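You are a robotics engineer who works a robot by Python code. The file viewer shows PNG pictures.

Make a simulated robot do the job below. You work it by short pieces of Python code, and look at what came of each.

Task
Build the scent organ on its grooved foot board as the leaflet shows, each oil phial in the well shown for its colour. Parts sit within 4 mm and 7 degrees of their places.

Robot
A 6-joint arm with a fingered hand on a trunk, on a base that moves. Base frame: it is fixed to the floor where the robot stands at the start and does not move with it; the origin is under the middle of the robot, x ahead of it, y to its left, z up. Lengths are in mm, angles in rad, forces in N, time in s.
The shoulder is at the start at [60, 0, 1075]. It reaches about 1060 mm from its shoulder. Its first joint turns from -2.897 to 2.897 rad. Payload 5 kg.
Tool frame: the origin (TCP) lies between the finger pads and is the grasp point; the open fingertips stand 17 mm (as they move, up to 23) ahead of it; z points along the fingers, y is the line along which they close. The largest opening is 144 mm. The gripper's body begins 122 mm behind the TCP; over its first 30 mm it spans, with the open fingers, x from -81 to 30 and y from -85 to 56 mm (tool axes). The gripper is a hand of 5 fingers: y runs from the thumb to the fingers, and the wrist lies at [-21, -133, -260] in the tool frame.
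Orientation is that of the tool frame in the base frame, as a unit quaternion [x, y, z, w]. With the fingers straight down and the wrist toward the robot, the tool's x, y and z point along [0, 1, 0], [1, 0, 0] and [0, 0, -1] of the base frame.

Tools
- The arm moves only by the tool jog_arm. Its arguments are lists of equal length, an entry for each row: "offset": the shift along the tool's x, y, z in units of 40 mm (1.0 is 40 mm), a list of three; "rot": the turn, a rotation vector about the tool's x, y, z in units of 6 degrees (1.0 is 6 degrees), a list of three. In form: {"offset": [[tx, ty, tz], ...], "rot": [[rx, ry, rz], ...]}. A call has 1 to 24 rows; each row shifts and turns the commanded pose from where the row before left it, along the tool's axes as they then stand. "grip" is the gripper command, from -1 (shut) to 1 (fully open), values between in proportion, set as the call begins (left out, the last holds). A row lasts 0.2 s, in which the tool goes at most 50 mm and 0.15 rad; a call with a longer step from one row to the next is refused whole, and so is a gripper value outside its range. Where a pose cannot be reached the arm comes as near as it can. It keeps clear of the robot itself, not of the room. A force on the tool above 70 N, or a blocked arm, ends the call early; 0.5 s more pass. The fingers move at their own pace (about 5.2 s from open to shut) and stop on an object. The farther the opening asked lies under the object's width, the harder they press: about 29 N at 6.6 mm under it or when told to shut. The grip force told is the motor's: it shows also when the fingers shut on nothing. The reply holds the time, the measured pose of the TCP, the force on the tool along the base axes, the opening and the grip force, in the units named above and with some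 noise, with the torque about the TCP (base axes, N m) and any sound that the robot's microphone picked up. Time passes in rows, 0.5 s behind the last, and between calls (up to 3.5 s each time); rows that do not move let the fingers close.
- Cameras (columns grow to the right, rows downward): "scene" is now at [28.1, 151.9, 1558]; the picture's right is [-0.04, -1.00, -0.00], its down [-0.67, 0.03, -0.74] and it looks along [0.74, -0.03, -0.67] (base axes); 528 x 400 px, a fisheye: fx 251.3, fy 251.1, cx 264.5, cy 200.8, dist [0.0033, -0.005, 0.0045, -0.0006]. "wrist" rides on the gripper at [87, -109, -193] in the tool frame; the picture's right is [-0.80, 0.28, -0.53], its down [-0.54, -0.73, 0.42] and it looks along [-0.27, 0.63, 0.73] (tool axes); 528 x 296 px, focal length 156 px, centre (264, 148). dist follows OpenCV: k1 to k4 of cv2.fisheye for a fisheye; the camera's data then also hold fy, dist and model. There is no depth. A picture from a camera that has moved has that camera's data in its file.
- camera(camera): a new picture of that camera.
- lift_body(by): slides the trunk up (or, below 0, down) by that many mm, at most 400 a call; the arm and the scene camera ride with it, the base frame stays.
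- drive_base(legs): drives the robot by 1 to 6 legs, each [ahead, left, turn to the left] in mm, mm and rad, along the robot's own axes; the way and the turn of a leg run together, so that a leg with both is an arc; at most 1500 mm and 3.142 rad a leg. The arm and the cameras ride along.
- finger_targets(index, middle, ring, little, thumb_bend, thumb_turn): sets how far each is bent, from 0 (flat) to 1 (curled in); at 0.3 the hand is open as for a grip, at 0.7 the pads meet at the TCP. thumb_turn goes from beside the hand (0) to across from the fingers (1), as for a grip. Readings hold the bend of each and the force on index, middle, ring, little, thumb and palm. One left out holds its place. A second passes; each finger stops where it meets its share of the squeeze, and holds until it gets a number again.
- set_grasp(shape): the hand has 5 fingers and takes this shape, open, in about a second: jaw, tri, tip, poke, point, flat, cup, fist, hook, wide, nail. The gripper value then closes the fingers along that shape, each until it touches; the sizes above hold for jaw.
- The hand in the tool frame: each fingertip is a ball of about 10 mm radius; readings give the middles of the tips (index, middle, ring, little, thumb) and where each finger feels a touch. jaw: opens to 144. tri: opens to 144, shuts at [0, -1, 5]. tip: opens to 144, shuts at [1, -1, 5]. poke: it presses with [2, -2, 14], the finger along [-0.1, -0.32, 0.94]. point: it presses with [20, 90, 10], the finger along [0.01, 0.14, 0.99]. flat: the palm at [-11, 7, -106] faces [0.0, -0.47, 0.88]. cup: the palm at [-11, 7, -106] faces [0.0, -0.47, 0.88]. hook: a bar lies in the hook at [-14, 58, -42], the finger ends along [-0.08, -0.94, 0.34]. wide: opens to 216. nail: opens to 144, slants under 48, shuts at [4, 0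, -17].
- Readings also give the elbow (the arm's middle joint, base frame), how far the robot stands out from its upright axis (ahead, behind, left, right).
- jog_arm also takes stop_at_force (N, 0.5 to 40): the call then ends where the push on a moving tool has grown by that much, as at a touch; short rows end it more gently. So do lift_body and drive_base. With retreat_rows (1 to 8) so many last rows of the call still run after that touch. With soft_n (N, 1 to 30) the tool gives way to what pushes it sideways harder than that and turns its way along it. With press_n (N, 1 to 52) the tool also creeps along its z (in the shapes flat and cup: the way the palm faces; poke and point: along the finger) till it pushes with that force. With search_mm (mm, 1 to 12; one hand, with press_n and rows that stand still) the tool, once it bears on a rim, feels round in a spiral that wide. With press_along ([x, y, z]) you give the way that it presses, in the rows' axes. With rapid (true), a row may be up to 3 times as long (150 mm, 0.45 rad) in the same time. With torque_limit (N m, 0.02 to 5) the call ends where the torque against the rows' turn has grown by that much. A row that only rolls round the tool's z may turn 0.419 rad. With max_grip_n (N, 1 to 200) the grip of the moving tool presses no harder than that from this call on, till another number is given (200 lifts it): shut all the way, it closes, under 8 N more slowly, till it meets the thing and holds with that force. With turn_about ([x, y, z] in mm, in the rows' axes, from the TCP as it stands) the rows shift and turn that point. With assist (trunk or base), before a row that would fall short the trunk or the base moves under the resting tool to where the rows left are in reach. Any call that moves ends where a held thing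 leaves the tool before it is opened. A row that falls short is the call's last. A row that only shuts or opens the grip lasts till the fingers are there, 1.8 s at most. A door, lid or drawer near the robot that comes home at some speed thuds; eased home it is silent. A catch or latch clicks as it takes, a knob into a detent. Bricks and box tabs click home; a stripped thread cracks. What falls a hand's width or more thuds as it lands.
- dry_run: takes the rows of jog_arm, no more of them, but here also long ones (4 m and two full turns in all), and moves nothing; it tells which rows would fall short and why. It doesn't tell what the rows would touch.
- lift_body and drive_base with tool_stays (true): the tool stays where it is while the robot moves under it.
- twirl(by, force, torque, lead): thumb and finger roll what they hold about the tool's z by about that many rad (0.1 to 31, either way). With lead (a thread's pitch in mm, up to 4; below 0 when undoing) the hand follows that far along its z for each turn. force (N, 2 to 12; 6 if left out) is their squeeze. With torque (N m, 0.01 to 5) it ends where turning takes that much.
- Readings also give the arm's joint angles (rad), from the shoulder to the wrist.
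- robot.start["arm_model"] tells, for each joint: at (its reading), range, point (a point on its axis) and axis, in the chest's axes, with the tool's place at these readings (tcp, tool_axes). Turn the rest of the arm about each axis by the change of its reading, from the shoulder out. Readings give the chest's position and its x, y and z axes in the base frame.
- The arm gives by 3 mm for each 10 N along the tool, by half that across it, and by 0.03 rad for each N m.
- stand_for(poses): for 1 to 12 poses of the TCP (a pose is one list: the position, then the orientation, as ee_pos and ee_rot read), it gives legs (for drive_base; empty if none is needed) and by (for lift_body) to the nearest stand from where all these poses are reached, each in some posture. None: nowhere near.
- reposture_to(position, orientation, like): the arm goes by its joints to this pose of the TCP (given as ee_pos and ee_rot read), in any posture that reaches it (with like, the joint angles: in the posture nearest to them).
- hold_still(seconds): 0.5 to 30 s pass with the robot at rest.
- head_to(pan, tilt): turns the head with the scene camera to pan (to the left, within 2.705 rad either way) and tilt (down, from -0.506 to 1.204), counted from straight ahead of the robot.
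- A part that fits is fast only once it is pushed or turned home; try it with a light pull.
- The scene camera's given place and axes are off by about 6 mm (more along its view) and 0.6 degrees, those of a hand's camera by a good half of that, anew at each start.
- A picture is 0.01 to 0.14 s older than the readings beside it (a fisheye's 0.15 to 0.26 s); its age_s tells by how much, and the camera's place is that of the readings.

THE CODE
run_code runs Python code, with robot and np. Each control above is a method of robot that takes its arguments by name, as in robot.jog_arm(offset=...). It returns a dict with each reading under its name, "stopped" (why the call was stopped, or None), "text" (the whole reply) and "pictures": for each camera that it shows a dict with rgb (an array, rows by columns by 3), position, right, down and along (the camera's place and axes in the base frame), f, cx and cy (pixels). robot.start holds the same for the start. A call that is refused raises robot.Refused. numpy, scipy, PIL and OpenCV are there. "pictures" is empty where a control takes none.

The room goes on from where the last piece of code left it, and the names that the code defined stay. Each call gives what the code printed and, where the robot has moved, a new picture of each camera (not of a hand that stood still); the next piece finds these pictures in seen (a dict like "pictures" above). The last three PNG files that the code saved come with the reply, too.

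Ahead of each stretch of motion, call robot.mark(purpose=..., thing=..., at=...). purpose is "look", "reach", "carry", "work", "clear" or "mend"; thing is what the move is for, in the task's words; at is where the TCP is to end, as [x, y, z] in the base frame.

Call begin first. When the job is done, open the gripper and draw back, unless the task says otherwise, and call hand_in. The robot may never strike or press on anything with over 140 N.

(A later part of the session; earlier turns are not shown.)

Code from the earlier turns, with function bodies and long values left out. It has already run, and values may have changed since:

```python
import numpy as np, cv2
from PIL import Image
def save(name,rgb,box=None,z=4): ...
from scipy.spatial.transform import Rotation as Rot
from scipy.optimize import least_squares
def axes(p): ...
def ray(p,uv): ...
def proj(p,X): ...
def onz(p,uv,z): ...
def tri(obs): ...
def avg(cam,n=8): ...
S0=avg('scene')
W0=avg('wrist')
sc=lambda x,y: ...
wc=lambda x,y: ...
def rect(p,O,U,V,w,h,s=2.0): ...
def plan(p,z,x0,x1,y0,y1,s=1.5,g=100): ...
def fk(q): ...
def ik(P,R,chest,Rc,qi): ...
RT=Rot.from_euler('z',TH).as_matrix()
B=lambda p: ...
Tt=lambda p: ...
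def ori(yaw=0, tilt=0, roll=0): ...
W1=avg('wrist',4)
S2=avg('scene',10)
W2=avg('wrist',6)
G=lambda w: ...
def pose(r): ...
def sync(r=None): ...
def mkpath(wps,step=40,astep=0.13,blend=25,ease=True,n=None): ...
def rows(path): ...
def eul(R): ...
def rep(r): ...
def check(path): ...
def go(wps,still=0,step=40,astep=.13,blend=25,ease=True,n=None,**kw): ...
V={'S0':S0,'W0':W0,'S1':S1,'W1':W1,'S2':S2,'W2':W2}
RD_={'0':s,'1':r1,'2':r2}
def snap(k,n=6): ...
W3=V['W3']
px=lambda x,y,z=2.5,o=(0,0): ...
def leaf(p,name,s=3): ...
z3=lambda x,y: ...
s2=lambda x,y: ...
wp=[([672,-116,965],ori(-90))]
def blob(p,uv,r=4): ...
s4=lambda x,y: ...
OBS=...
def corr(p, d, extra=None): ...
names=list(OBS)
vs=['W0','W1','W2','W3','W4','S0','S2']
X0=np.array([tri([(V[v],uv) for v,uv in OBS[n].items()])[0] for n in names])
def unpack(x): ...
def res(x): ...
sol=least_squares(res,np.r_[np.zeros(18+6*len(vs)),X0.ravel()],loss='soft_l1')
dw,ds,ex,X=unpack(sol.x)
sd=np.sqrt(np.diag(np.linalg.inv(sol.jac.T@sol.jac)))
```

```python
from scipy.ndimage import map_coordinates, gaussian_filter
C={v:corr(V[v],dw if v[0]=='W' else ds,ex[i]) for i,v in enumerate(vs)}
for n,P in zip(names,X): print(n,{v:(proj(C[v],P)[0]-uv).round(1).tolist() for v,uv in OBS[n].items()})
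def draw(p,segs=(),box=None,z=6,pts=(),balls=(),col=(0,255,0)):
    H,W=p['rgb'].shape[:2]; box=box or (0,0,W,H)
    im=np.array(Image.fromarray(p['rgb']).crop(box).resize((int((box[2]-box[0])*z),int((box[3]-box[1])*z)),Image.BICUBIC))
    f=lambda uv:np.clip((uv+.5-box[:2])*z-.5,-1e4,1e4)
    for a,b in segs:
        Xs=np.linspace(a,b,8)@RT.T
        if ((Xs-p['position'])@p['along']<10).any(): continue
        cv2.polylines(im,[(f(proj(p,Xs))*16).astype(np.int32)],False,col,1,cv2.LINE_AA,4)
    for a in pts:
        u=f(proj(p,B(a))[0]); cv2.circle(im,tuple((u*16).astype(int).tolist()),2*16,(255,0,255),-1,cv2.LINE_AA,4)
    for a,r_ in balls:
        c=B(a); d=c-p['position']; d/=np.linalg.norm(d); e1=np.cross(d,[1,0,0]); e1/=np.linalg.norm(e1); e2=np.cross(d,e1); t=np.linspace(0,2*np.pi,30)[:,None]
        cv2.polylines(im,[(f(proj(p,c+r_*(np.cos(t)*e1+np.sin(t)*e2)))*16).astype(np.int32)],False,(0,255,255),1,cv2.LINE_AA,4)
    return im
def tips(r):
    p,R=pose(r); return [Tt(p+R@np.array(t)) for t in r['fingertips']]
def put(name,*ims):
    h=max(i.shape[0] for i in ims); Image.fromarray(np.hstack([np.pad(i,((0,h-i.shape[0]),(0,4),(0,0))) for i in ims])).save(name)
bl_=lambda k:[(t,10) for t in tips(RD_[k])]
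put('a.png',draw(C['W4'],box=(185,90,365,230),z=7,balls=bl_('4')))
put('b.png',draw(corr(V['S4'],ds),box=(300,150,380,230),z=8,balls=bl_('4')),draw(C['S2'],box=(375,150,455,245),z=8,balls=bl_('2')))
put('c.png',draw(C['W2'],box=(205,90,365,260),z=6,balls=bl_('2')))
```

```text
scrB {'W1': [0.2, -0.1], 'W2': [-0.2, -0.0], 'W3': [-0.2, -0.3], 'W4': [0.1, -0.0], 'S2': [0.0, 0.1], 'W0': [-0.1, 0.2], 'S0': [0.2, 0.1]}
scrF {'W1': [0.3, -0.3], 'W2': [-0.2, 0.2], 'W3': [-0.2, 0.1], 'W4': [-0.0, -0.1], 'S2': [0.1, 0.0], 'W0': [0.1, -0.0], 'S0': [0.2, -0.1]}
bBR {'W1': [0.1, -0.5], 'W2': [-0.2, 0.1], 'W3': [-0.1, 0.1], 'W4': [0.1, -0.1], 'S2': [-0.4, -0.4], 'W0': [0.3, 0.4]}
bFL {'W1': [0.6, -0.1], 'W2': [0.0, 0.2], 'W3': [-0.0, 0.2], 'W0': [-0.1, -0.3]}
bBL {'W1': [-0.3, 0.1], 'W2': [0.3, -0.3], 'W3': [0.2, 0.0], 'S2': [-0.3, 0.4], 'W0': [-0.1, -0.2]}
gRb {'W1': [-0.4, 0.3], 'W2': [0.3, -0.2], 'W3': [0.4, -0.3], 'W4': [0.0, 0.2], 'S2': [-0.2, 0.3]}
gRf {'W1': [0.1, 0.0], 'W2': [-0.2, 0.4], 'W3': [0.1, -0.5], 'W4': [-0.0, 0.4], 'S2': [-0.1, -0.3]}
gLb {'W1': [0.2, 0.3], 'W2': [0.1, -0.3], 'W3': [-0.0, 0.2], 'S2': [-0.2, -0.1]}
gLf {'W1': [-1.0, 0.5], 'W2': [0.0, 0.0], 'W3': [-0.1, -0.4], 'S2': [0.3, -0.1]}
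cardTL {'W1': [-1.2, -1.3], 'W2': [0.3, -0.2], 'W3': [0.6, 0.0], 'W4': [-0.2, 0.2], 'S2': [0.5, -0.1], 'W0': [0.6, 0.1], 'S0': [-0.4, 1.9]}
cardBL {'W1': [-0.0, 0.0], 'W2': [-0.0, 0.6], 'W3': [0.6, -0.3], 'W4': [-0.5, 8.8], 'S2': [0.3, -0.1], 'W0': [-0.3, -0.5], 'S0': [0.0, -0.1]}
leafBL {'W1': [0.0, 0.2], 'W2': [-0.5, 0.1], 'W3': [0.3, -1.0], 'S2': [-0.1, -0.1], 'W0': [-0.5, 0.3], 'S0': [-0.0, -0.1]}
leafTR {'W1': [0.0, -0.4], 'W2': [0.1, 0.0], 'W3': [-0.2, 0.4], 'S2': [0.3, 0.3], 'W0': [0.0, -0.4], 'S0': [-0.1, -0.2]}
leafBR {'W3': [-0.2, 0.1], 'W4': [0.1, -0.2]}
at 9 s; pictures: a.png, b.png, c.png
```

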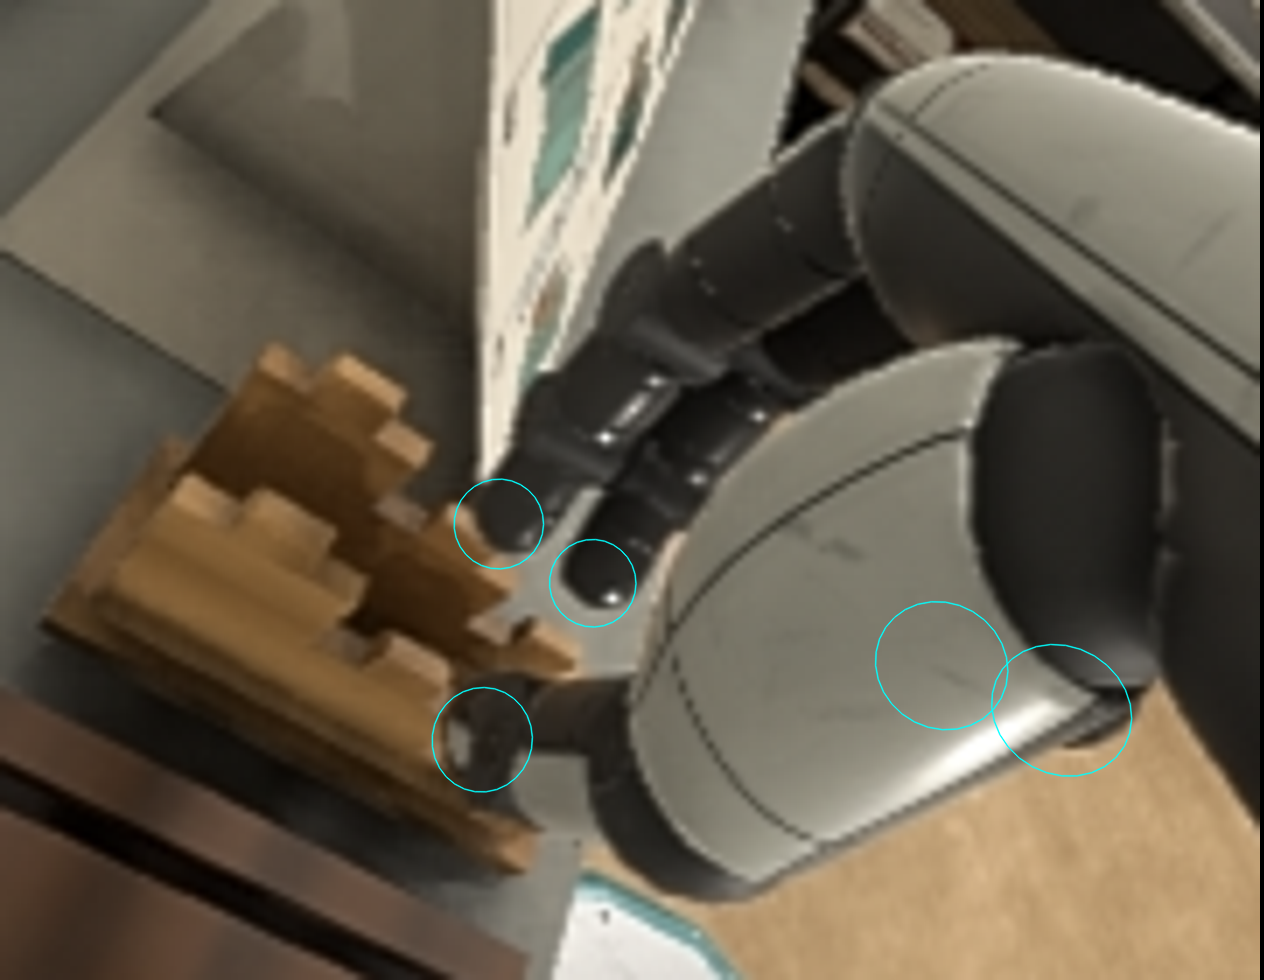

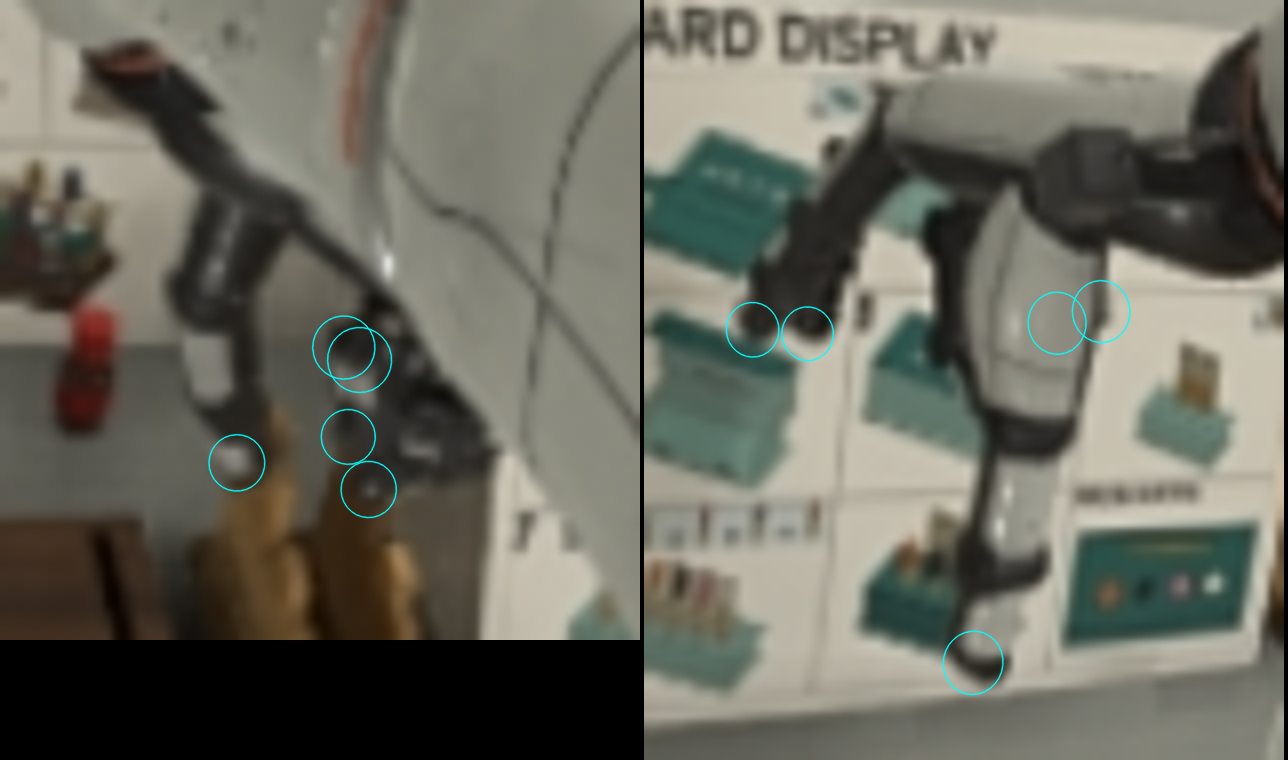

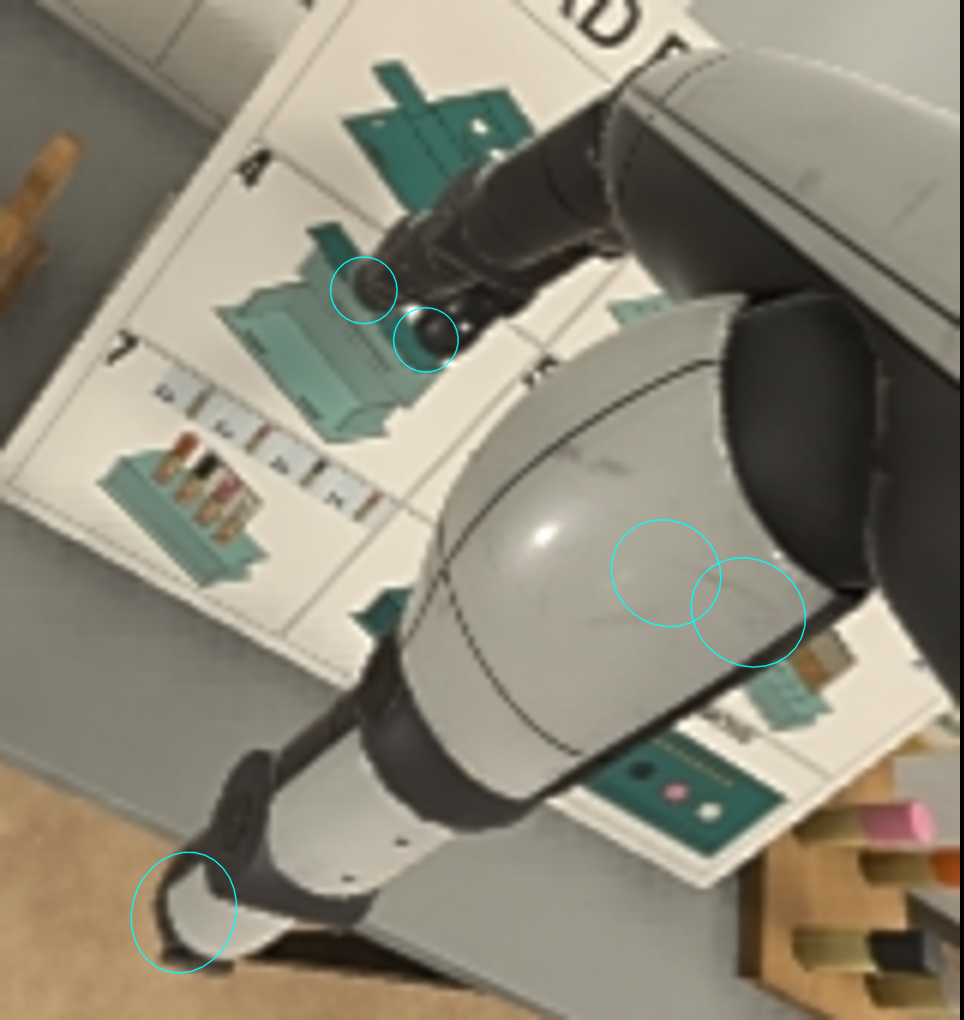

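```python
del OBS['cardBL']['W4'],OBS['cardTL']['W1'],OBS['cardTL']['S0']
PK=['u','v','z','ru','rv','rz']
P={'bLu':169,'bLv':186,'gl':148.5,'gw':9.5,'gs':148.2,'sL':146,'sp':50,'h1':36,'dh':31,'tl':18,'th':10,'st':8,'so':0,'ro':0}
def setp(n,vals):
    for k,x in zip(PK,vals): P[n+'.'+k]=float(x)
def getp(n,P_=None): return np.array([(P_ or P)[n+'.'+k] for k in PK])
def frame(n,P_=None):
    a=getp(n,P_); return a[:3],Rot.from_euler('xyz',a[3:],degrees=True).as_matrix()
setp('board',[673.7,2.5,850.5,0,0,0]); setp('sideA',[674,-126,830,0,0,0]); setp('sideB',[674,-170,830,0,0,0])
for i in range(9): P['W%d_'%i]=dw[i]; P['S%d_'%i]=ds[i]
def rectseg(u0,u1,v0,v1,z): 
    c=[(u0,v0,z),(u1,v0,z),(u1,v1,z),(u0,v1,z)]; return [(c[i],c[(i+1)%4]) for i in range(4)]
def m_board(P):
    a,b=P['bLu']/2,P['bLv']/2; S=rectseg(-a,a,-b,b,0)
    for sg in (1,-1): S+=rectseg(-P['gl']/2,P['gl']/2,sg*P['gs']/2-P['gw']/2,sg*P['gs']/2+P['gw']/2,0)
    return S,[((-a,-b,-20),(a,b,0))]
def m_side(P):
    L,p,tl,th,t=P['sL'],P['sp'],P['tl'],P['th'],P['st']/2; pr=[(-L/2,0)]; bx=[]
    e=[-L/2,-p/2+P['ro'],p/2+P['ro'],L/2]
    for i in range(3):
        h=P['h1']+i*P['dh']; c=(i-1)*p+P['so']
        pr+=[(e[i],h),(c-tl/2,h),(c-tl/2,h+th),(c+tl/2,h+th),(c+tl/2,h),(e[i+1],h)]
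        bx+=[((e[i],-t,0),(L/2,t,h)),((c-tl/2,-t,0),(c+tl/2,t,h+th))]
    pr.append((L/2,0)); S=[]
    for i,a in enumerate(pr):
        b=pr[(i+1)%len(pr)]
        S+=[((a[0],t,a[1]),(b[0],t,b[1])),((a[0],-t,a[1]),(b[0],-t,b[1])),((a[0],t,a[1]),(a[0],-t,a[1]))]
    return S,bx
MOD={'board':m_board,'side':m_side}
def model(n,P_):
    f=[m for k,m in MOD.items() if n.startswith(k)][0]; S,bx=f(P_); o,R=frame(n,P_)
    return np.array(S,float)@R.T+o,[(o,R,np.array(a,float),np.array(b,float)) for a,b in bx]
def cam(v,P_=None):
    P_=P_ or P
    return corr(V[v],np.array([P_['%s%d_'%(v[0],i)] for i in range(9)]),np.array([P_.get('%s:e%d'%(v,i),0) for i in range(6)]))
def hidden(Xs,c,boxes,m=.35):
    h=np.zeros(len(Xs),bool)
    for o,R,a,b in boxes:
        x=(Xs-o)@R; d=(c-o)@R-x; d[np.abs(d)<1e-9]=1e-9
        t1=(a+m-x)/d; t2=(b-m-x)/d; tn=np.minimum(t1,t2).max(1); tf=np.maximum(t1,t2).min(1)
        h|=(tf>np.maximum(tn,0))
    return h
MASK={}
def handmask(v):
    H,W=V[v]['rgb'].shape[:2]; m=np.zeros((H,W),np.uint8); r=RD_[v[1:]]; c=cam(v); t=tips(r); uv=proj(c,np.array(t)@RT.T); I=lambda a:tuple(int(round(x)) for x in a)
    if v[0]=='W':
        cv2.fillPoly(m,[np.array([(300,100),(325,93),(380,108),(500,160),(528,158),(528,296),(450,296),(385,250),(345,198),(292,223),(275,218),(264,200),(272,168),(270,130)])],1)
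        for i,k in ((0,(280,133)),(1,(292,145))): cv2.line(m,I(uv[i]),k,1,15)
        cv2.line(m,I(uv[4]),(280,205),1,21)
    else:
        p,R=pose(r); q=np.array(r['joint angles']); pts=fk(q)[2]@np.array(r['chest axes'])+r['chest position']
        T_=lambda a:p+R@np.array(a,float)
        caps=[(pts[1],pts[3],75),(pts[3],pts[4],80),(pts[4],pts[5],58),(pts[5],T_([-21,-50,-160]),45),(T_([-21,-50,-160]),T_([-20,30,-95]),45),(T_([0,-40,-120]),T_([0,-55,-60]),22),(T_([0,-55,-60]),B(t[4]),13),(T_([-50,35,-90]),T_([-50,20,-55]),28)]
        for i in (0,1): caps+=[(T_([r['fingertips'][i][0],50,-85]),T_([r['fingertips'][i][0],40+r['fingertips'][i][1]*.55,-35]),13),(T_([r['fingertips'][i][0],40+r['fingertips'][i][1]*.55,-35]),B(t[i]),12)]
        for a,b,rr in caps:
            for X_ in np.linspace(a,b,20):
                u=proj(c,X_)[0]; cv2.circle(m,I(u),int(251*np.arcsin(min(rr/np.linalg.norm(X_-c['position']),1))+1),1,-1)
    for poly in MASK.get(v,[]): cv2.fillPoly(m,[np.array(poly,np.int32)],1)
    return m
def samples(v,objs,occ=(),sp=1.5):
    c=cam(v); cp=Tt(c['position']); M={n:model(n,P) for n in list(objs)+list(occ)}; boxes=sum([M[n][1] for n in M],[]); mk=handmask(v); H,W=mk.shape; out={}
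    for n in objs:
        S=M[n][0]; a=proj(c,S[:,0]@RT.T); b=proj(c,S[:,1]@RT.T); idx=[];ts=[]
        for i in range(len(S)):
            l=min(np.linalg.norm(a[i]-b[i]),400); k=max(int(l/sp),1)
            t=(np.arange(k)+.5)/k
            if k>3: t=t[1:-1]
            idx+=[i]*len(t); ts+=list(t)
        idx=np.array(idx); ts=np.array(ts); D=S[idx,1]-S[idx,0]; Xs=S[idx,0]+ts[:,None]*D
        uv=proj(c,Xs@RT.T); tg=proj(c,(Xs+1e-3*D)@RT.T)-uv; tg/=np.linalg.norm(tg,axis=1)[:,None]+1e-12
        ok=(uv[:,0]>4)&(uv[:,0]<W-5)&(uv[:,1]>4)&(uv[:,1]<H-5)&((Xs@RT.T-c['position'])@c['along']>20)
        ok[ok]&=mk[uv[ok,1].round().astype(int),uv[ok,0].round().astype(int)]==0
        ok&=~hidden(Xs,cp,boxes)&(Xs[:,2]>ZMIN.get(n,0))
        out[n]=(idx[ok],ts[ok],uv[ok],tg[ok])
    return out
ZMIN={'sideA':846,'sideB':846}
def measure(v,objs,occ=(),rng=2.0,gmin=5):
    im=V[v]['rgbf']; out={}
    for n,(idx,ts,uv,tg) in samples(v,objs,occ).items():
        if len(idx)==0: continue
        nr=np.c_[-tg[:,1],tg[:,0]]; d=np.arange(-rng-1,rng+1.01,.25); pr=0
        for w,tt in ((.25,-.8),(.5,0),(.25,.8)):
            Q=uv[:,None]+d[None,:,None]*nr[:,None]+tt*tg[:,None]
            pr=pr+w*cv2.remap(im.astype(np.float32),Q[...,0].astype(np.float32),Q[...,1].astype(np.float32),cv2.INTER_CUBIC)
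        g=np.linalg.norm(pr[:,4:]-pr[:,:-4],axis=2)/1.732; dd=d[2:-2]
        pk=(g[:,1:-1]>=g[:,:-2])&(g[:,1:-1]>=g[:,2:]); sc_=np.where(pk,np.sqrt(g[:,1:-1])*np.exp(-.5*(dd[1:-1]/(rng*.8))**2),0); j=sc_.argmax(1)+1; I=np.arange(len(j))
        g0,g1,g2=g[I,j-1],g[I,j],g[I,j+1]; off=dd[j]+.25*.5*(g0-g2)/np.minimum(g0-2*g1+g2,-1e-6)
        ok=(sc_.max(1)>0)&(g1>gmin)
        out[n]=(idx[ok],ts[ok],(uv+off[:,None]*nr)[ok],nr[ok],np.clip(g1[ok]/20,.2,1))
    return out
def fit(views,free,prior={},rngs=(2.5,1.5,1.2),occ={},sig=.6,verbose=True,pts=False):
    for k in free: P.setdefault(k,0.)
    for rng in rngs:
        Ms={v:measure(v,o,occ.get(v,()) if isinstance(occ,dict) else occ,rng) for v,o in views.items()}
        ns={n for m in Ms.values() for n in m}
        def f(x,split=False):
            Q=dict(P); Q.update(zip(free,x)); Sg={n:model(n,Q)[0] for n in ns}; o={}
            for v,m in Ms.items():
                c=cam(v,Q)
                for n,(idx,ts,uv,nr,w) in m.items():
                    if len(idx)==0: continue
                    S=Sg[n]; Xs=S[idx,0]+ts[:,None]*(S[idx,1]-S[idx,0]); o[v,n]=((proj(c,Xs@RT.T)-uv)*nr).sum(1)*w/sig
            if split: return o
            e=np.concatenate(list(o.values())); e=np.sign(e)*.7*np.sqrt(np.log1p((e/.7)**2)); ex_=[]
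            if pts:
                cs={}
                for n in OBS:
                    for v,uv in OBS[n].items():
                        if v not in cs: cs[v]=cam(v,Q)
                        ex_+=list((proj(cs[v],[Q[n+'@%d'%i] for i in range(3)])[0]-uv)/(.15 if n.startswith('scr') else .35))
            return np.r_[e,ex_,[(Q[k]-m)/s_ for k,(m,s_) in prior.items() if k in free]]
        so=least_squares(f,[P[k] for k in free],x_scale='jac',max_nfev=15,diff_step=None); P.update(zip(free,so.x))
    sd=dict(zip(free,np.sqrt(np.diag(np.linalg.pinv(so.jac.T@so.jac)))))
    if verbose:
        print({'%s/%s'%k:(len(e),round(float(np.median(np.abs(e)))*sig,2)) for k,e in f(so.x,True).items()})
        print(' '.join('%s=%.2f(%.2f)'%(k,P[k],sd[k]) for k in free if ':' not in k and '@' not in k))
    return sd
def over(v,objs,box=None,z=6,occ=(),pad=12,**kw):
    sm=samples(v,objs,occ,sp=.7); uv=np.vstack([x[2] for x in sm.values()]); H,W=V[v]['rgb'].shape[:2]
    if box is None: box=(max(int(uv[:,0].min())-pad,0),max(int(uv[:,1].min())-pad,0),min(int(uv[:,0].max())+pad,W),min(int(uv[:,1].max())+pad,H))
    im=draw(cam(v),box=box,z=z,**kw)
    for u in (uv+.5-box[:2])*z-.5: cv2.circle(im,(int(round(u[0])),int(round(u[1]))),1,(0,255,0),-1)
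    return im
po=lambda n,ks=PK:[n+'.'+k for k in ks]
for n,X_ in zip(names,X):
    for i in range(3): P[n+'@%d'%i]=X_[i]
CP={}
for i in range(9):
    CP['W%d_'%i]=([0]*7+[-.5]*2)[i],[3,3,4,6,6,6,3,.3,.3][i]; CP['S%d_'%i]=([0]*7+[-.5]*2)[i],[6,6,9,10,10,10,3,.5,.5][i]
def exk(vs): return {'%s:e%d'%(v,i):(0,[.3,.3,.3,.7,.7,.7][i]) for v in vs for i in range(6)}
pr={**CP,**exk(vs)}
import time; t0=time.time()
fit({v:['board'] for v in vs},list(pr)+po('board',['u','v','z','rz'])+['bLu','bLv','gl','gw','gs']+[k for k in P if '@' in k],pr,pts=True,rngs=(2,1.2))
print(time.time()-t0)
put('a.png',over('W3',['sideA','sideB'],z=8),over('W4',['sideA','sideB'],z=8))
put('b.png',over('W3',['board'],z=5))
```

```text
{'W0/board': (274, 0.09), 'W1/board': (366, 0.07), 'W2/board': (473, 0.1), 'W3/board': (589, 0.1), 'W4/board': (305, 0.09), 'S0/board': (160, 0.13), 'S2/board': (209, 0.16)}
W0_=1.95(1.77) S0_=8.07(2.47) W1_=2.50(1.48) S1_=-4.75(3.11) W2_=3.36(2.41) S2_=-8.16(3.52) W3_=-2.68(1.95) S3_=1.55(3.23) W4_=0.62(1.63) S4_=2.59(3.15) W5_=-1.91(1.84) S5_=-7.40(2.68) W6_=-1.67(1.92) S6_=-1.17(2.72) W7_=-0.44(0.22) S7_=-0.58(0.49) W8_=-0.37(0.20) S8_=-0.53(0.49) board.u=673.43(0.67) board.v=3.82(0.71) board.z=846.22(3.24) board.rz=0.08(0.14) bLu=172.26(0.46) bLv=189.54(0.51) gl=150.29(0.53) gw=9.49(0.07) gs=149.75(0.40)
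7.111200332641602
at 9 s; pictures: a.png, b.png
```

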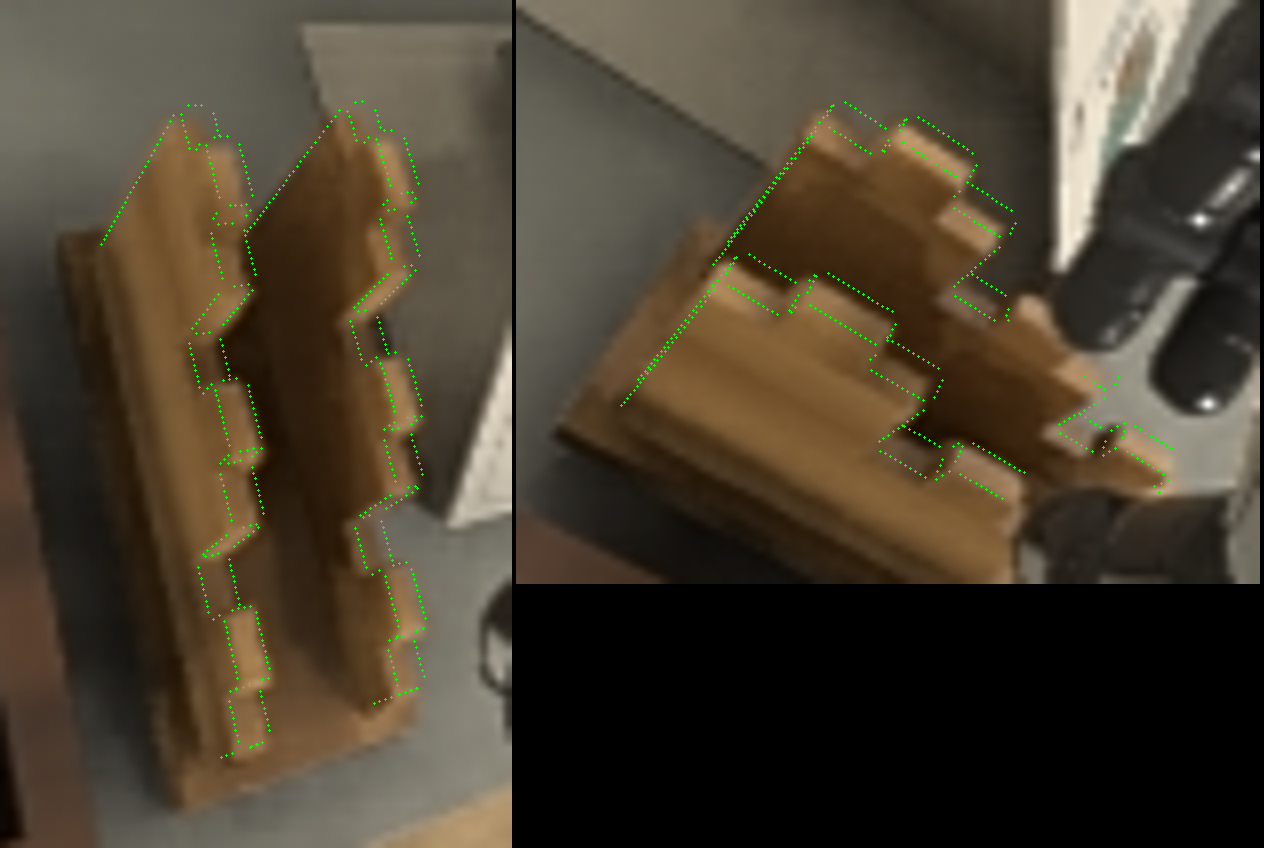

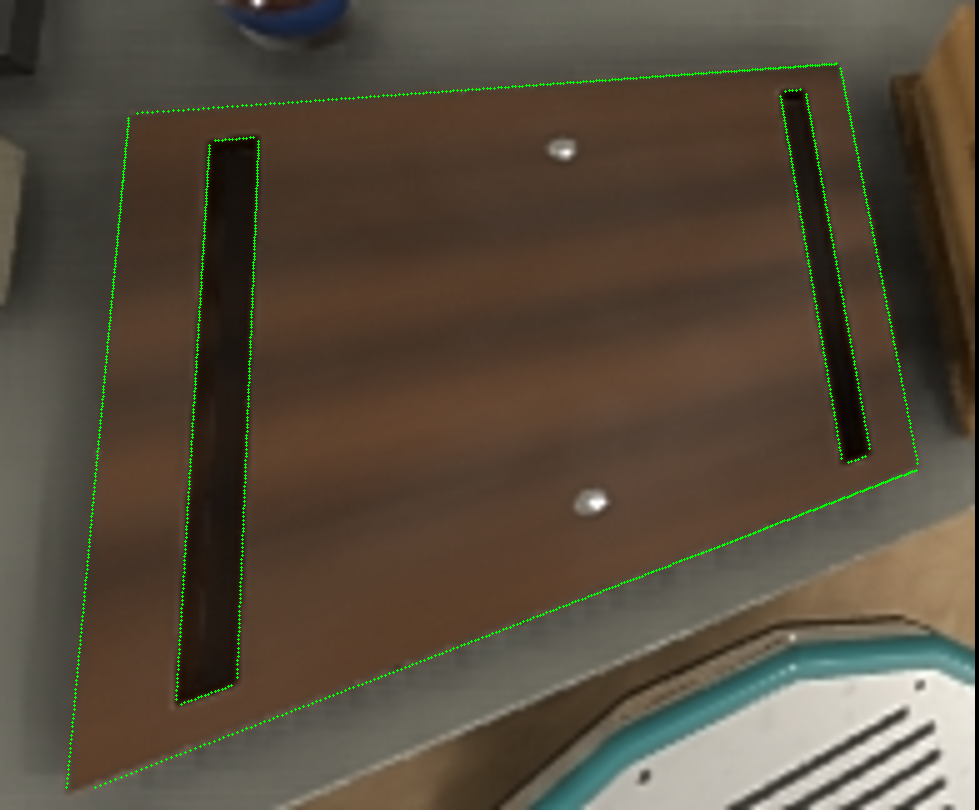

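```python
setp('sideA',[674,-124.5,827,0,0,0]); setp('sideB',[674,-168.5,827,0,0,0]); P['h1']=35;P['th']=11;P['dh']=30.5;P['sL']=148
vv={v:['board','sideA','sideB'] for v in ['W1','W2','W3','W4']}
fr=po('sideA',['u','v','rz'])+po('sideB',['u','v','rz'])+['h1','dh']
fit({v:['sideA','sideB'] for v in vv},fr,rngs=(2.5,2,1.5))
fr+=['sL','sp','tl','th','st','so','ro']
fit({v:['sideA','sideB'] for v in vv},fr,rngs=(1.5,1.2,1.2))
vv.update({v:['board'] for v in ['W0','S0','S2']})
fit(vv,list(pr)+fr+['sideA.ru','sideB.ru']+po('board',['u','v','z','rz'])+['bLu','bLv','gl','gw','gs']+[k for k in P if '@' in k],pr,pts=True,rngs=(1.2,))
put('a.png',over('W3',['sideA','sideB'],z=8),over('W4',['sideA','sideB'],z=8))
put('b.png',over('W2',['sideA','sideB'],z=8),over('S2',['sideA','sideB'],z=10))
# finger outline in the tool frame
p4,R4=pose(RD_['4']); c=cam('W4')
for nm,xy,xt in [('tip',(505,518),13),('DIP',(565,425),13),('DIPback',(532,378),13),('PIP',(665,320),13),('PIPback',(640,250),13),('MCP',(890,190),13),('MCPback',(900,75),13),('thIP',(560,760),0),('thMCP',(700,760),0)]:
    o,d=ray(c,px(*xy,7,(185,90))); o=R4.T@(o-p4); d=R4.T@d; print(nm,(o+d*(xt-o[0])/d[0]).round())
```

```text
{'W1/sideA': (93, 0.2), 'W1/sideB': (97, 0.19), 'W2/sideA': (109, 0.3), 'W2/sideB': (101, 0.21), 'W3/sideA': (113, 0.22), 'W3/sideB': (106, 0.28), 'W4/sideA': (86, 0.28), 'W4/sideB': (104, 0.27)}
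sideA.u=673.78(0.17) sideA.v=-126.86(0.12) sideA.rz=0.17(0.16) sideB.u=673.80(0.15) sideB.v=-170.54(0.14) sideB.rz=0.15(0.17) h1=32.96(0.47) dh=29.97(0.31)
{'W1/sideA': (94, 0.12), 'W1/sideB': (96, 0.15), 'W2/sideA': (122, 0.18), 'W2/sideB': (110, 0.15), 'W3/sideA': (111, 0.15), 'W3/sideB': (109, 0.19), 'W4/sideA': (88, 0.18), 'W4/sideB': (107, 0.16)}
sideA.u=673.52(0.22) sideA.v=-126.89(0.11) sideA.rz=0.11(0.14) sideB.u=673.57(0.22) sideB.v=-170.73(0.13) sideB.rz=0.13(0.16) h1=32.12(0.45) dh=29.91(0.27) sL=149.24(0.40) sp=49.96(0.16) tl=19.35(0.28) th=13.25(0.40) st=8.49(0.16) so=-0.03(0.24) ro=0.50(0.28)
{'W1/board': (366, 0.07), 'W1/sideA': (94, 0.12), 'W1/sideB': (96, 0.16), 'W2/board': (473, 0.1), 'W2/sideA': (122, 0.18), 'W2/sideB': (109, 0.15), 'W3/board': (586, 0.1), 'W3/sideA': (111, 0.15), 'W3/sideB': (109, 0.19), 'W4/board': (305, 0.09), 'W4/sideA': (88, 0.18), 'W4/sideB': (107, 0.16), 'W0/board': (275, 0.09), 'S0/board': (160, 0.12), 'S2/board': (209, 0.16)}
W0_=1.99(1.77) S0_=8.12(2.46) W1_=2.51(1.47) S1_=-4.74(3.11) W2_=3.44(2.40) S2_=-8.24(3.51) W3_=-2.70(1.93) S3_=1.57(3.22) W4_=0.57(1.56) S4_=2.54(3.15) W5_=-1.80(1.82) S5_=-7.33(2.65) W6_=-1.91(1.90) S6_=-1.20(2.72) W7_=-0.44(0.22) S7_=-0.58(0.49) W8_=-0.38(0.20) S8_=-0.53(0.49) sideA.u=673.49(0.49) sideA.v=-126.85(0.70) sideA.rz=0.14(0.28) sideB.u=673.52(0.46) sideB.v=-170.55(0.67) sideB.rz=0.21(0.29) h1=32.14(3.26) dh=29.88(0.29) sL=149.23(0.56) sp=49.96(0.21) tl=19.39(0.29) th=13.19(0.41) st=8.50(0.16) so=0.01(0.25) ro=0.52(0.29) sideA.ru=0.07(0.45) sideB.ru=0.20(0.46) board.u=673.41(0.66) board.v=3.81(0.70) board.z=846.19(3.23) board.rz=0.08(0.14) bLu=172.30(0.45) bLv=189.56(0.50) gl=150.29(0.53) gw=9.49(0.07) gs=149.77(0.39)
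tip [13. 24.  6.]
DIP [13. 44. -8.]
DIPback [13. 81. 27.]
PIP [ 13.  56. -41.]
PIPback [ 13. 102. -14.]
MCP [  13.   42. -106.]
MCPback [  13.   78. -104.]
thIP [  0. -35. -29.]
thMCP [  0. -43. -69.]
at 9 s; pictures: a.png, b.png
```

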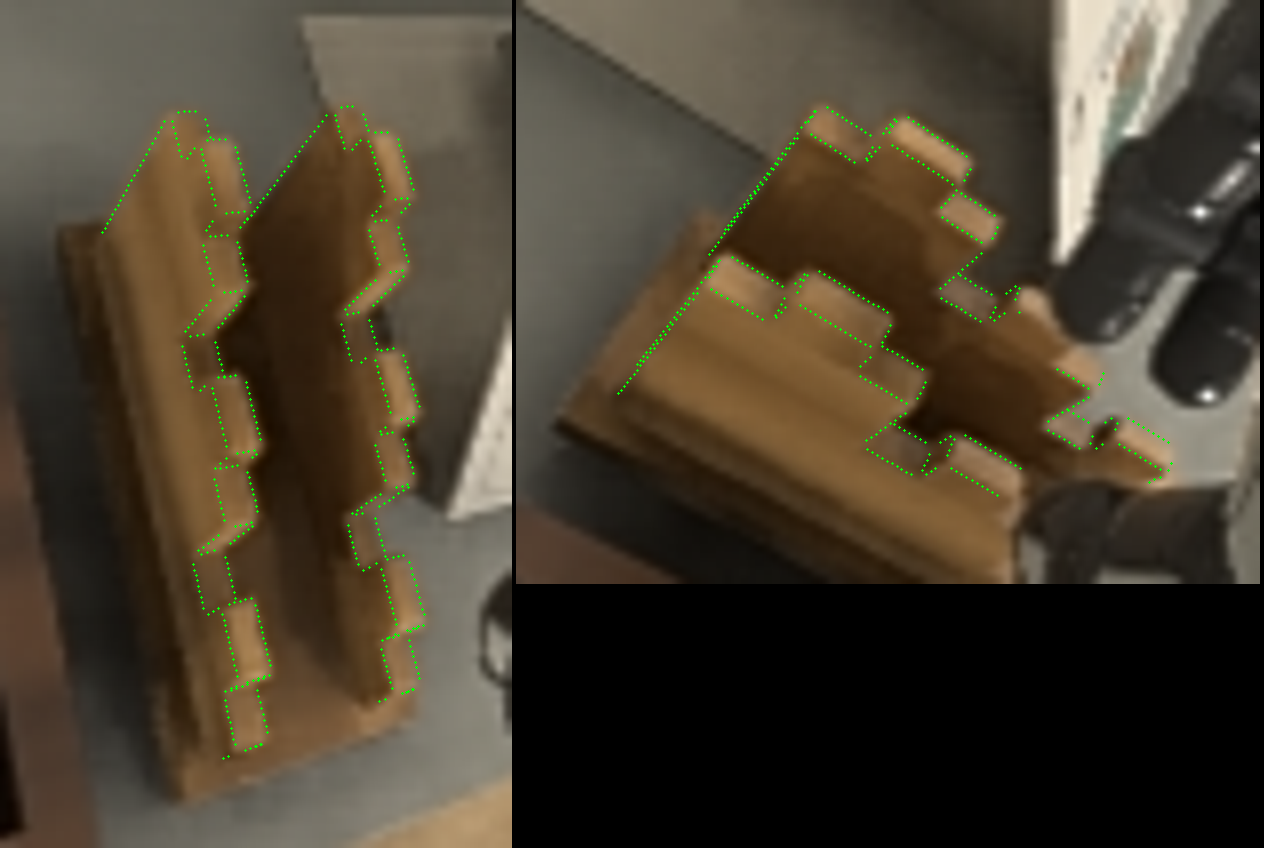

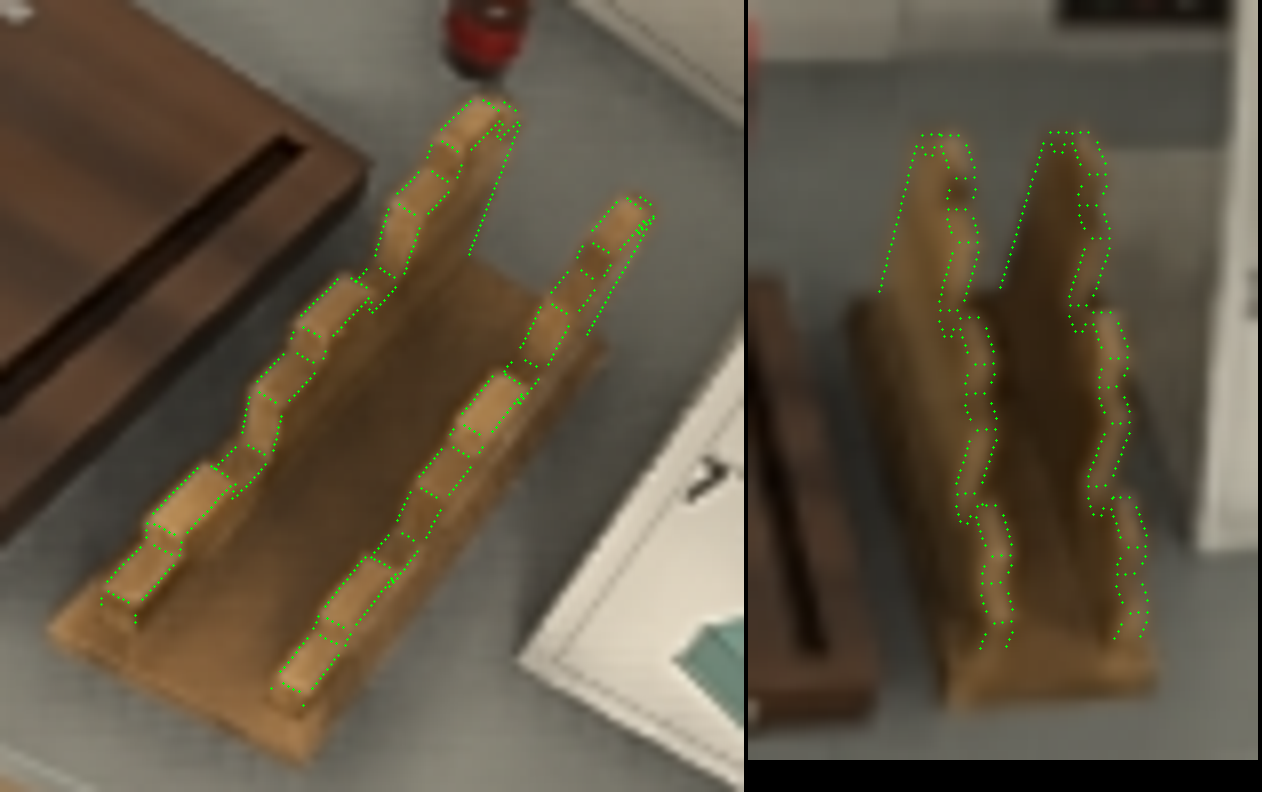

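```python
RS=ori(-89.85,3,22)
gB=np.array([665.5,-170.6,882]); zt=Tt(RS[:,2]); print(zt)
robot.mark(purpose="reach",thing="first stepped side",at=B(gB).round().tolist())
wp=[(gB+[-17,0,48],RS)]
check(mkpath(wp,step=25,astep=.1))
r=go(wp,step=25,astep=.1,grip=G(17),still=1); snap('5')
put('a.png',over('W5',['sideA','sideB','board'],z=5,balls=bl_('5')))
put('b.png',over('S5',['sideA','sideB'],z=10,pad=25,balls=bl_('5')))
```

```text
[ 0.375 -0.048 -0.926]
[ 669. -123.  961.] [-90.   0.   3.] [-0.09 -0.05  0.    1.93 -1.15  1.61  1.38] dq 0.08 e 0.0 wr [ 635.   12. 1219.]
[ 663. -136.  952.] [-90.   1.   8.] [-0.07 -0.13  0.    2.04 -1.14  1.47  1.52] dq 0.14 e 0.0 wr [ 604.    2. 1204.]
[ 657. -150.  943.] [-90.   2.  14.] [-0.05 -0.21  0.    2.16 -1.15  1.33  1.65] dq 0.14 e 0.0 wr [ 574.   -9. 1186.]
[ 651. -164.  934.] [-90.   3.  19.] [-0.02 -0.27  0.    2.27 -1.18  1.19  1.79] dq 0.14 e 0.0 wr [ 545.  -20. 1167.]
[ 648. -171.  930.] [-90.   3.  22.] [-0.01 -0.31  0.    2.32 -1.2   1.13  1.87] dq 0.08 e 0.0 wr [ 531.  -26. 1156.]
t 10.4 TCP [ 650.  -171.4  930.2] ypr [-90.04   3.17  21.95] cmd [ 648.5 -170.6  930. ] F [ 0.3  0.2 -0.3] T [-0.04 -0.    0.  ] w 16.4 gf 0.1 stop None
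   ff [0.0, 0.0, 0.0, 0.1, 0.0, 0.0] tips [[11.5, 17.6, 6.1], [-11.8, 18.5, 6.0], [0.1, -18.2, 4.5]] q [-0.007, -0.298, 0.0, 2.318, -1.208, 1.127, 1.876]
   > joints allow a turn about the tool's z of: [2.793, -0.873]
Traceback (most recent call last):
  File "code15", line 9, in <module>
    put('b.png',over('S5',['sideA','sideB'],z=10,pad=25,balls=bl_('5')))
                ~~~~^^^^^^^^^^^^^^^^^^^^^^^^^^^^^^^^^^^^^^^^^^^^^^^^^^^
  File "code13", line 121, in over
    if box is None: box=(max(int(uv[:,0].min())-pad,0),max(int(uv[:,1].min())-pad,0),min(int(uv[:,0].max())+pad,W),min(int(uv[:,1].max())+pad,H))
                                 ~~~~~~~~~~~^^
ValueError: zero-size array to reduction operation minimum which has no identity
at 10 s; pictures: scene, wrist, a.png
```

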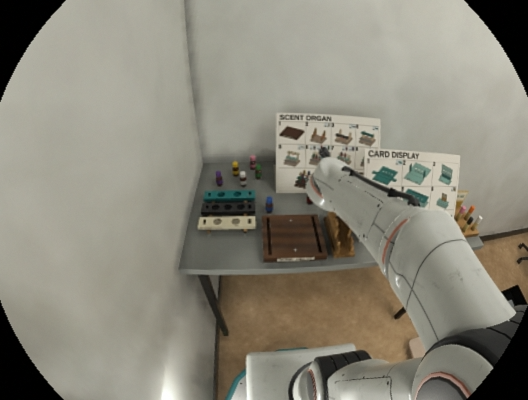

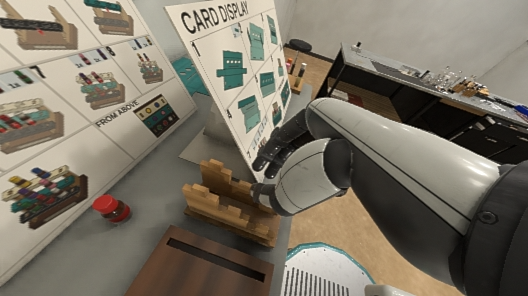

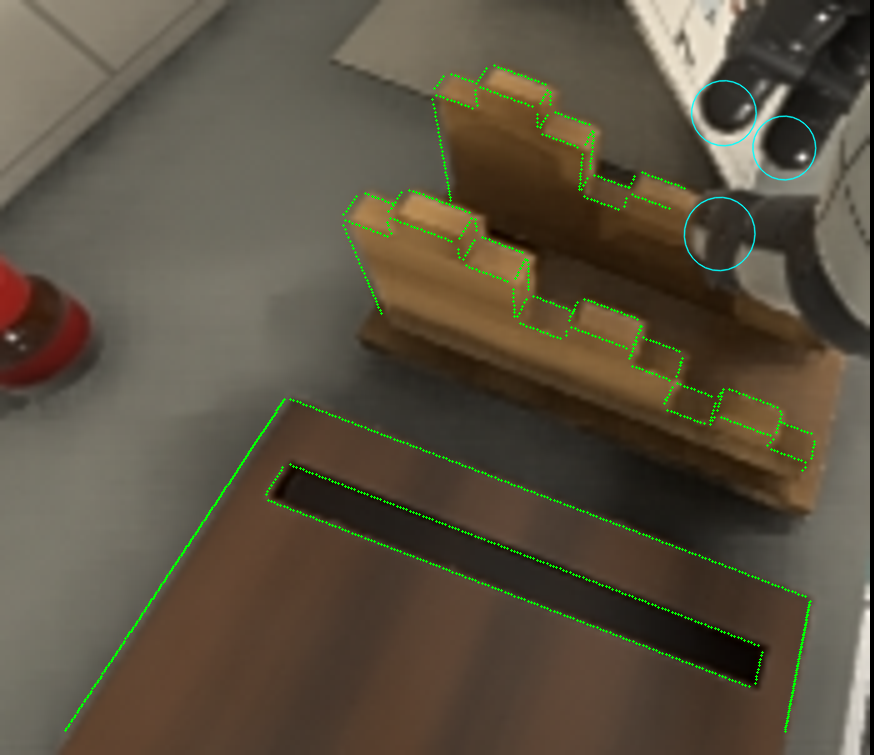

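```python
vv['W5']=['board','sideA','sideB']; pr.update(exk(['W5']))
fit(vv,list(pr)+fr+['sideA.ru','sideB.ru']+po('board',['u','v','z','rz'])+['bLu','bLv','gl','gw','gs']+[k for k in P if '@' in k],pr,pts=True,rngs=(1.5,1.2,))
print({v:np.array([P['%s:e%d'%(v,i)] for i in range(6)]).round(2).tolist() for v in vv})
def camtool():
    global CT_p,CT_R
    ps=[];rs=[]
    for k in RD_:
        p,R=pose(RD_[k]); w=V['W'+k]; ps.append(axes(w).T@(p-w['position'])); rs.append(axes(w).T@R)
    CT_p=np.mean(ps,0); CT_R=Rot.from_matrix(np.array(rs)).mean().as_matrix(); return np.std(ps,0)
print(camtool())
def tool(k):
    w=V['W'+k] if isinstance(k,str) else k
    return Tt(w['position']+axes(w)@CT_p),RT.T@axes(w)@CT_R
for k in RD_: print(k,tool(k)[0],eul(RT@tool(k)[1]))
print(Tt([P['cardBL@%d'%i] for i in range(3)]),Tt([P['cardTL@%d'%i] for i in range(3)]))
```

```text
{'W1/board': (366, 0.08), 'W1/sideA': (91, 0.14), 'W1/sideB': (94, 0.18), 'W2/board': (473, 0.1), 'W2/sideA': (117, 0.19), 'W2/sideB': (107, 0.17), 'W3/board': (587, 0.1), 'W3/sideA': (110, 0.16), 'W3/sideB': (110, 0.18), 'W4/board': (305, 0.08), 'W4/sideA': (87, 0.21), 'W4/sideB': (107, 0.18), 'W0/board': (275, 0.09), 'S0/board': (161, 0.13), 'S2/board': (208, 0.16), 'W5/board': (326, 0.09), 'W5/sideA': (157, 0.19), 'W5/sideB': (96, 0.16)}
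W0_=0.42(0.72) S0_=6.90(2.42) W1_=3.57(0.77) S1_=-3.68(2.57) W2_=4.88(1.32) S2_=-7.99(3.14) W3_=-4.01(1.69) S3_=0.26(3.16) W4_=0.48(1.40) S4_=3.31(3.13) W5_=-0.75(1.72) S5_=-5.76(2.51) W6_=-1.97(1.87) S6_=-1.35(2.72) W7_=-0.46(0.21) S7_=-0.59(0.49) W8_=-0.47(0.19) S8_=-0.55(0.49) sideA.u=673.28(0.43) sideA.v=-126.48(0.57) sideA.rz=0.07(0.21) sideB.u=673.33(0.40) sideB.v=-170.45(0.59) sideB.rz=0.07(0.25) h1=28.82(1.32) dh=29.90(0.27) sL=149.43(0.53) sp=50.02(0.18) tl=19.53(0.23) th=13.26(0.34) st=8.27(0.14) so=-0.16(0.23) ro=0.31(0.25) sideA.ru=0.34(0.32) sideB.ru=0.20(0.40) board.u=673.49(0.60) board.v=4.35(0.67) board.z=842.62(1.26) board.rz=-0.04(0.12) bLu=172.62(0.43) bLv=190.10(0.47) gl=150.78(0.49) gw=9.60(0.07) gs=150.22(0.37)
{'W1': [0.44, -0.02, 0.07, -0.04, -1.14, -0.25], 'W2': [-0.48, -0.15, 0.03, -0.19, 0.82, 0.22], 'W3': [0.26, -0.19, 0.14, -0.09, -0.45, -0.8], 'W4': [-0.16, -0.09, -0.64, 0.25, 0.08, -0.27], 'W0': [-0.03, 0.17, 0.1, 0.32, 0.03, 0.53], 'S0': [0.04, -0.07, 0.01, -0.35, -0.16, -0.14], 'S2': [-0.05, 0.04, -0.0, 0.29, 0.22, 0.14], 'W5': [-0.02, 0.29, 0.28, 0.19, 0.26, 0.66]}
[1.091 0.684 0.519]
0 [ 394.679 -334.287 1143.206] [-10.294  -0.036  -0.021]
1 [ 600.201 -285.516 1141.645] [ 0.175 -0.134  0.029]
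2 [ 601.884 -285.823 1017.905] [ 0.106  0.024 -0.077]
3 [ 624.782 -150.362 1004.343] [-41.977   0.281   0.024]
4 [ 675.045 -116.83   964.531] [-90.043   0.417  -0.125]
5 [ 651.694 -171.701  929.357] [-90.082   3.059  22.06 ]
[ 644.698 -214.504  824.661] [ 795.776 -216.226 1083.242]
at 10 s; pictures: none, as the robot has not moved
```

```python
gB=np.array([663.3,-170.0,879.3])
r=go([(gB,None)],step=12,stop_at_force=5); snap('6',4)
print(tool('6')[0],eul(RT@tool('6')[1]))
put('a.png',over('W6',['sideA','sideB'],z=7,pad=30,balls=bl_('6')))
```

```text
t 13.0 TCP [ 665.  -171.5  878.2] ypr [-90.25   3.02  22.08] cmd [ 663.3 -170.   879.3] F [-0.3  0.6 -0.2] T [-0.02 -0.04  0.02] w 16.4 gf 0.0 stop None
   ff [0.1, 0.0, 0.1, 0.1, 0.0, 0.0] tips [[11.5, 17.6, 6.1], [-11.8, 18.5, 6.0], [0.1, -18.2, 4.5]] q [-0.01, -0.183, 0.0, 2.354, -1.269, 1.025, 2.065]
   > joints allow a turn about the tool's z of: [2.618, -0.524]
[ 664.747 -171.068  877.571] [-90.072   3.062  22.007]
at 13 s; pictures: scene, wrist, a.png
```

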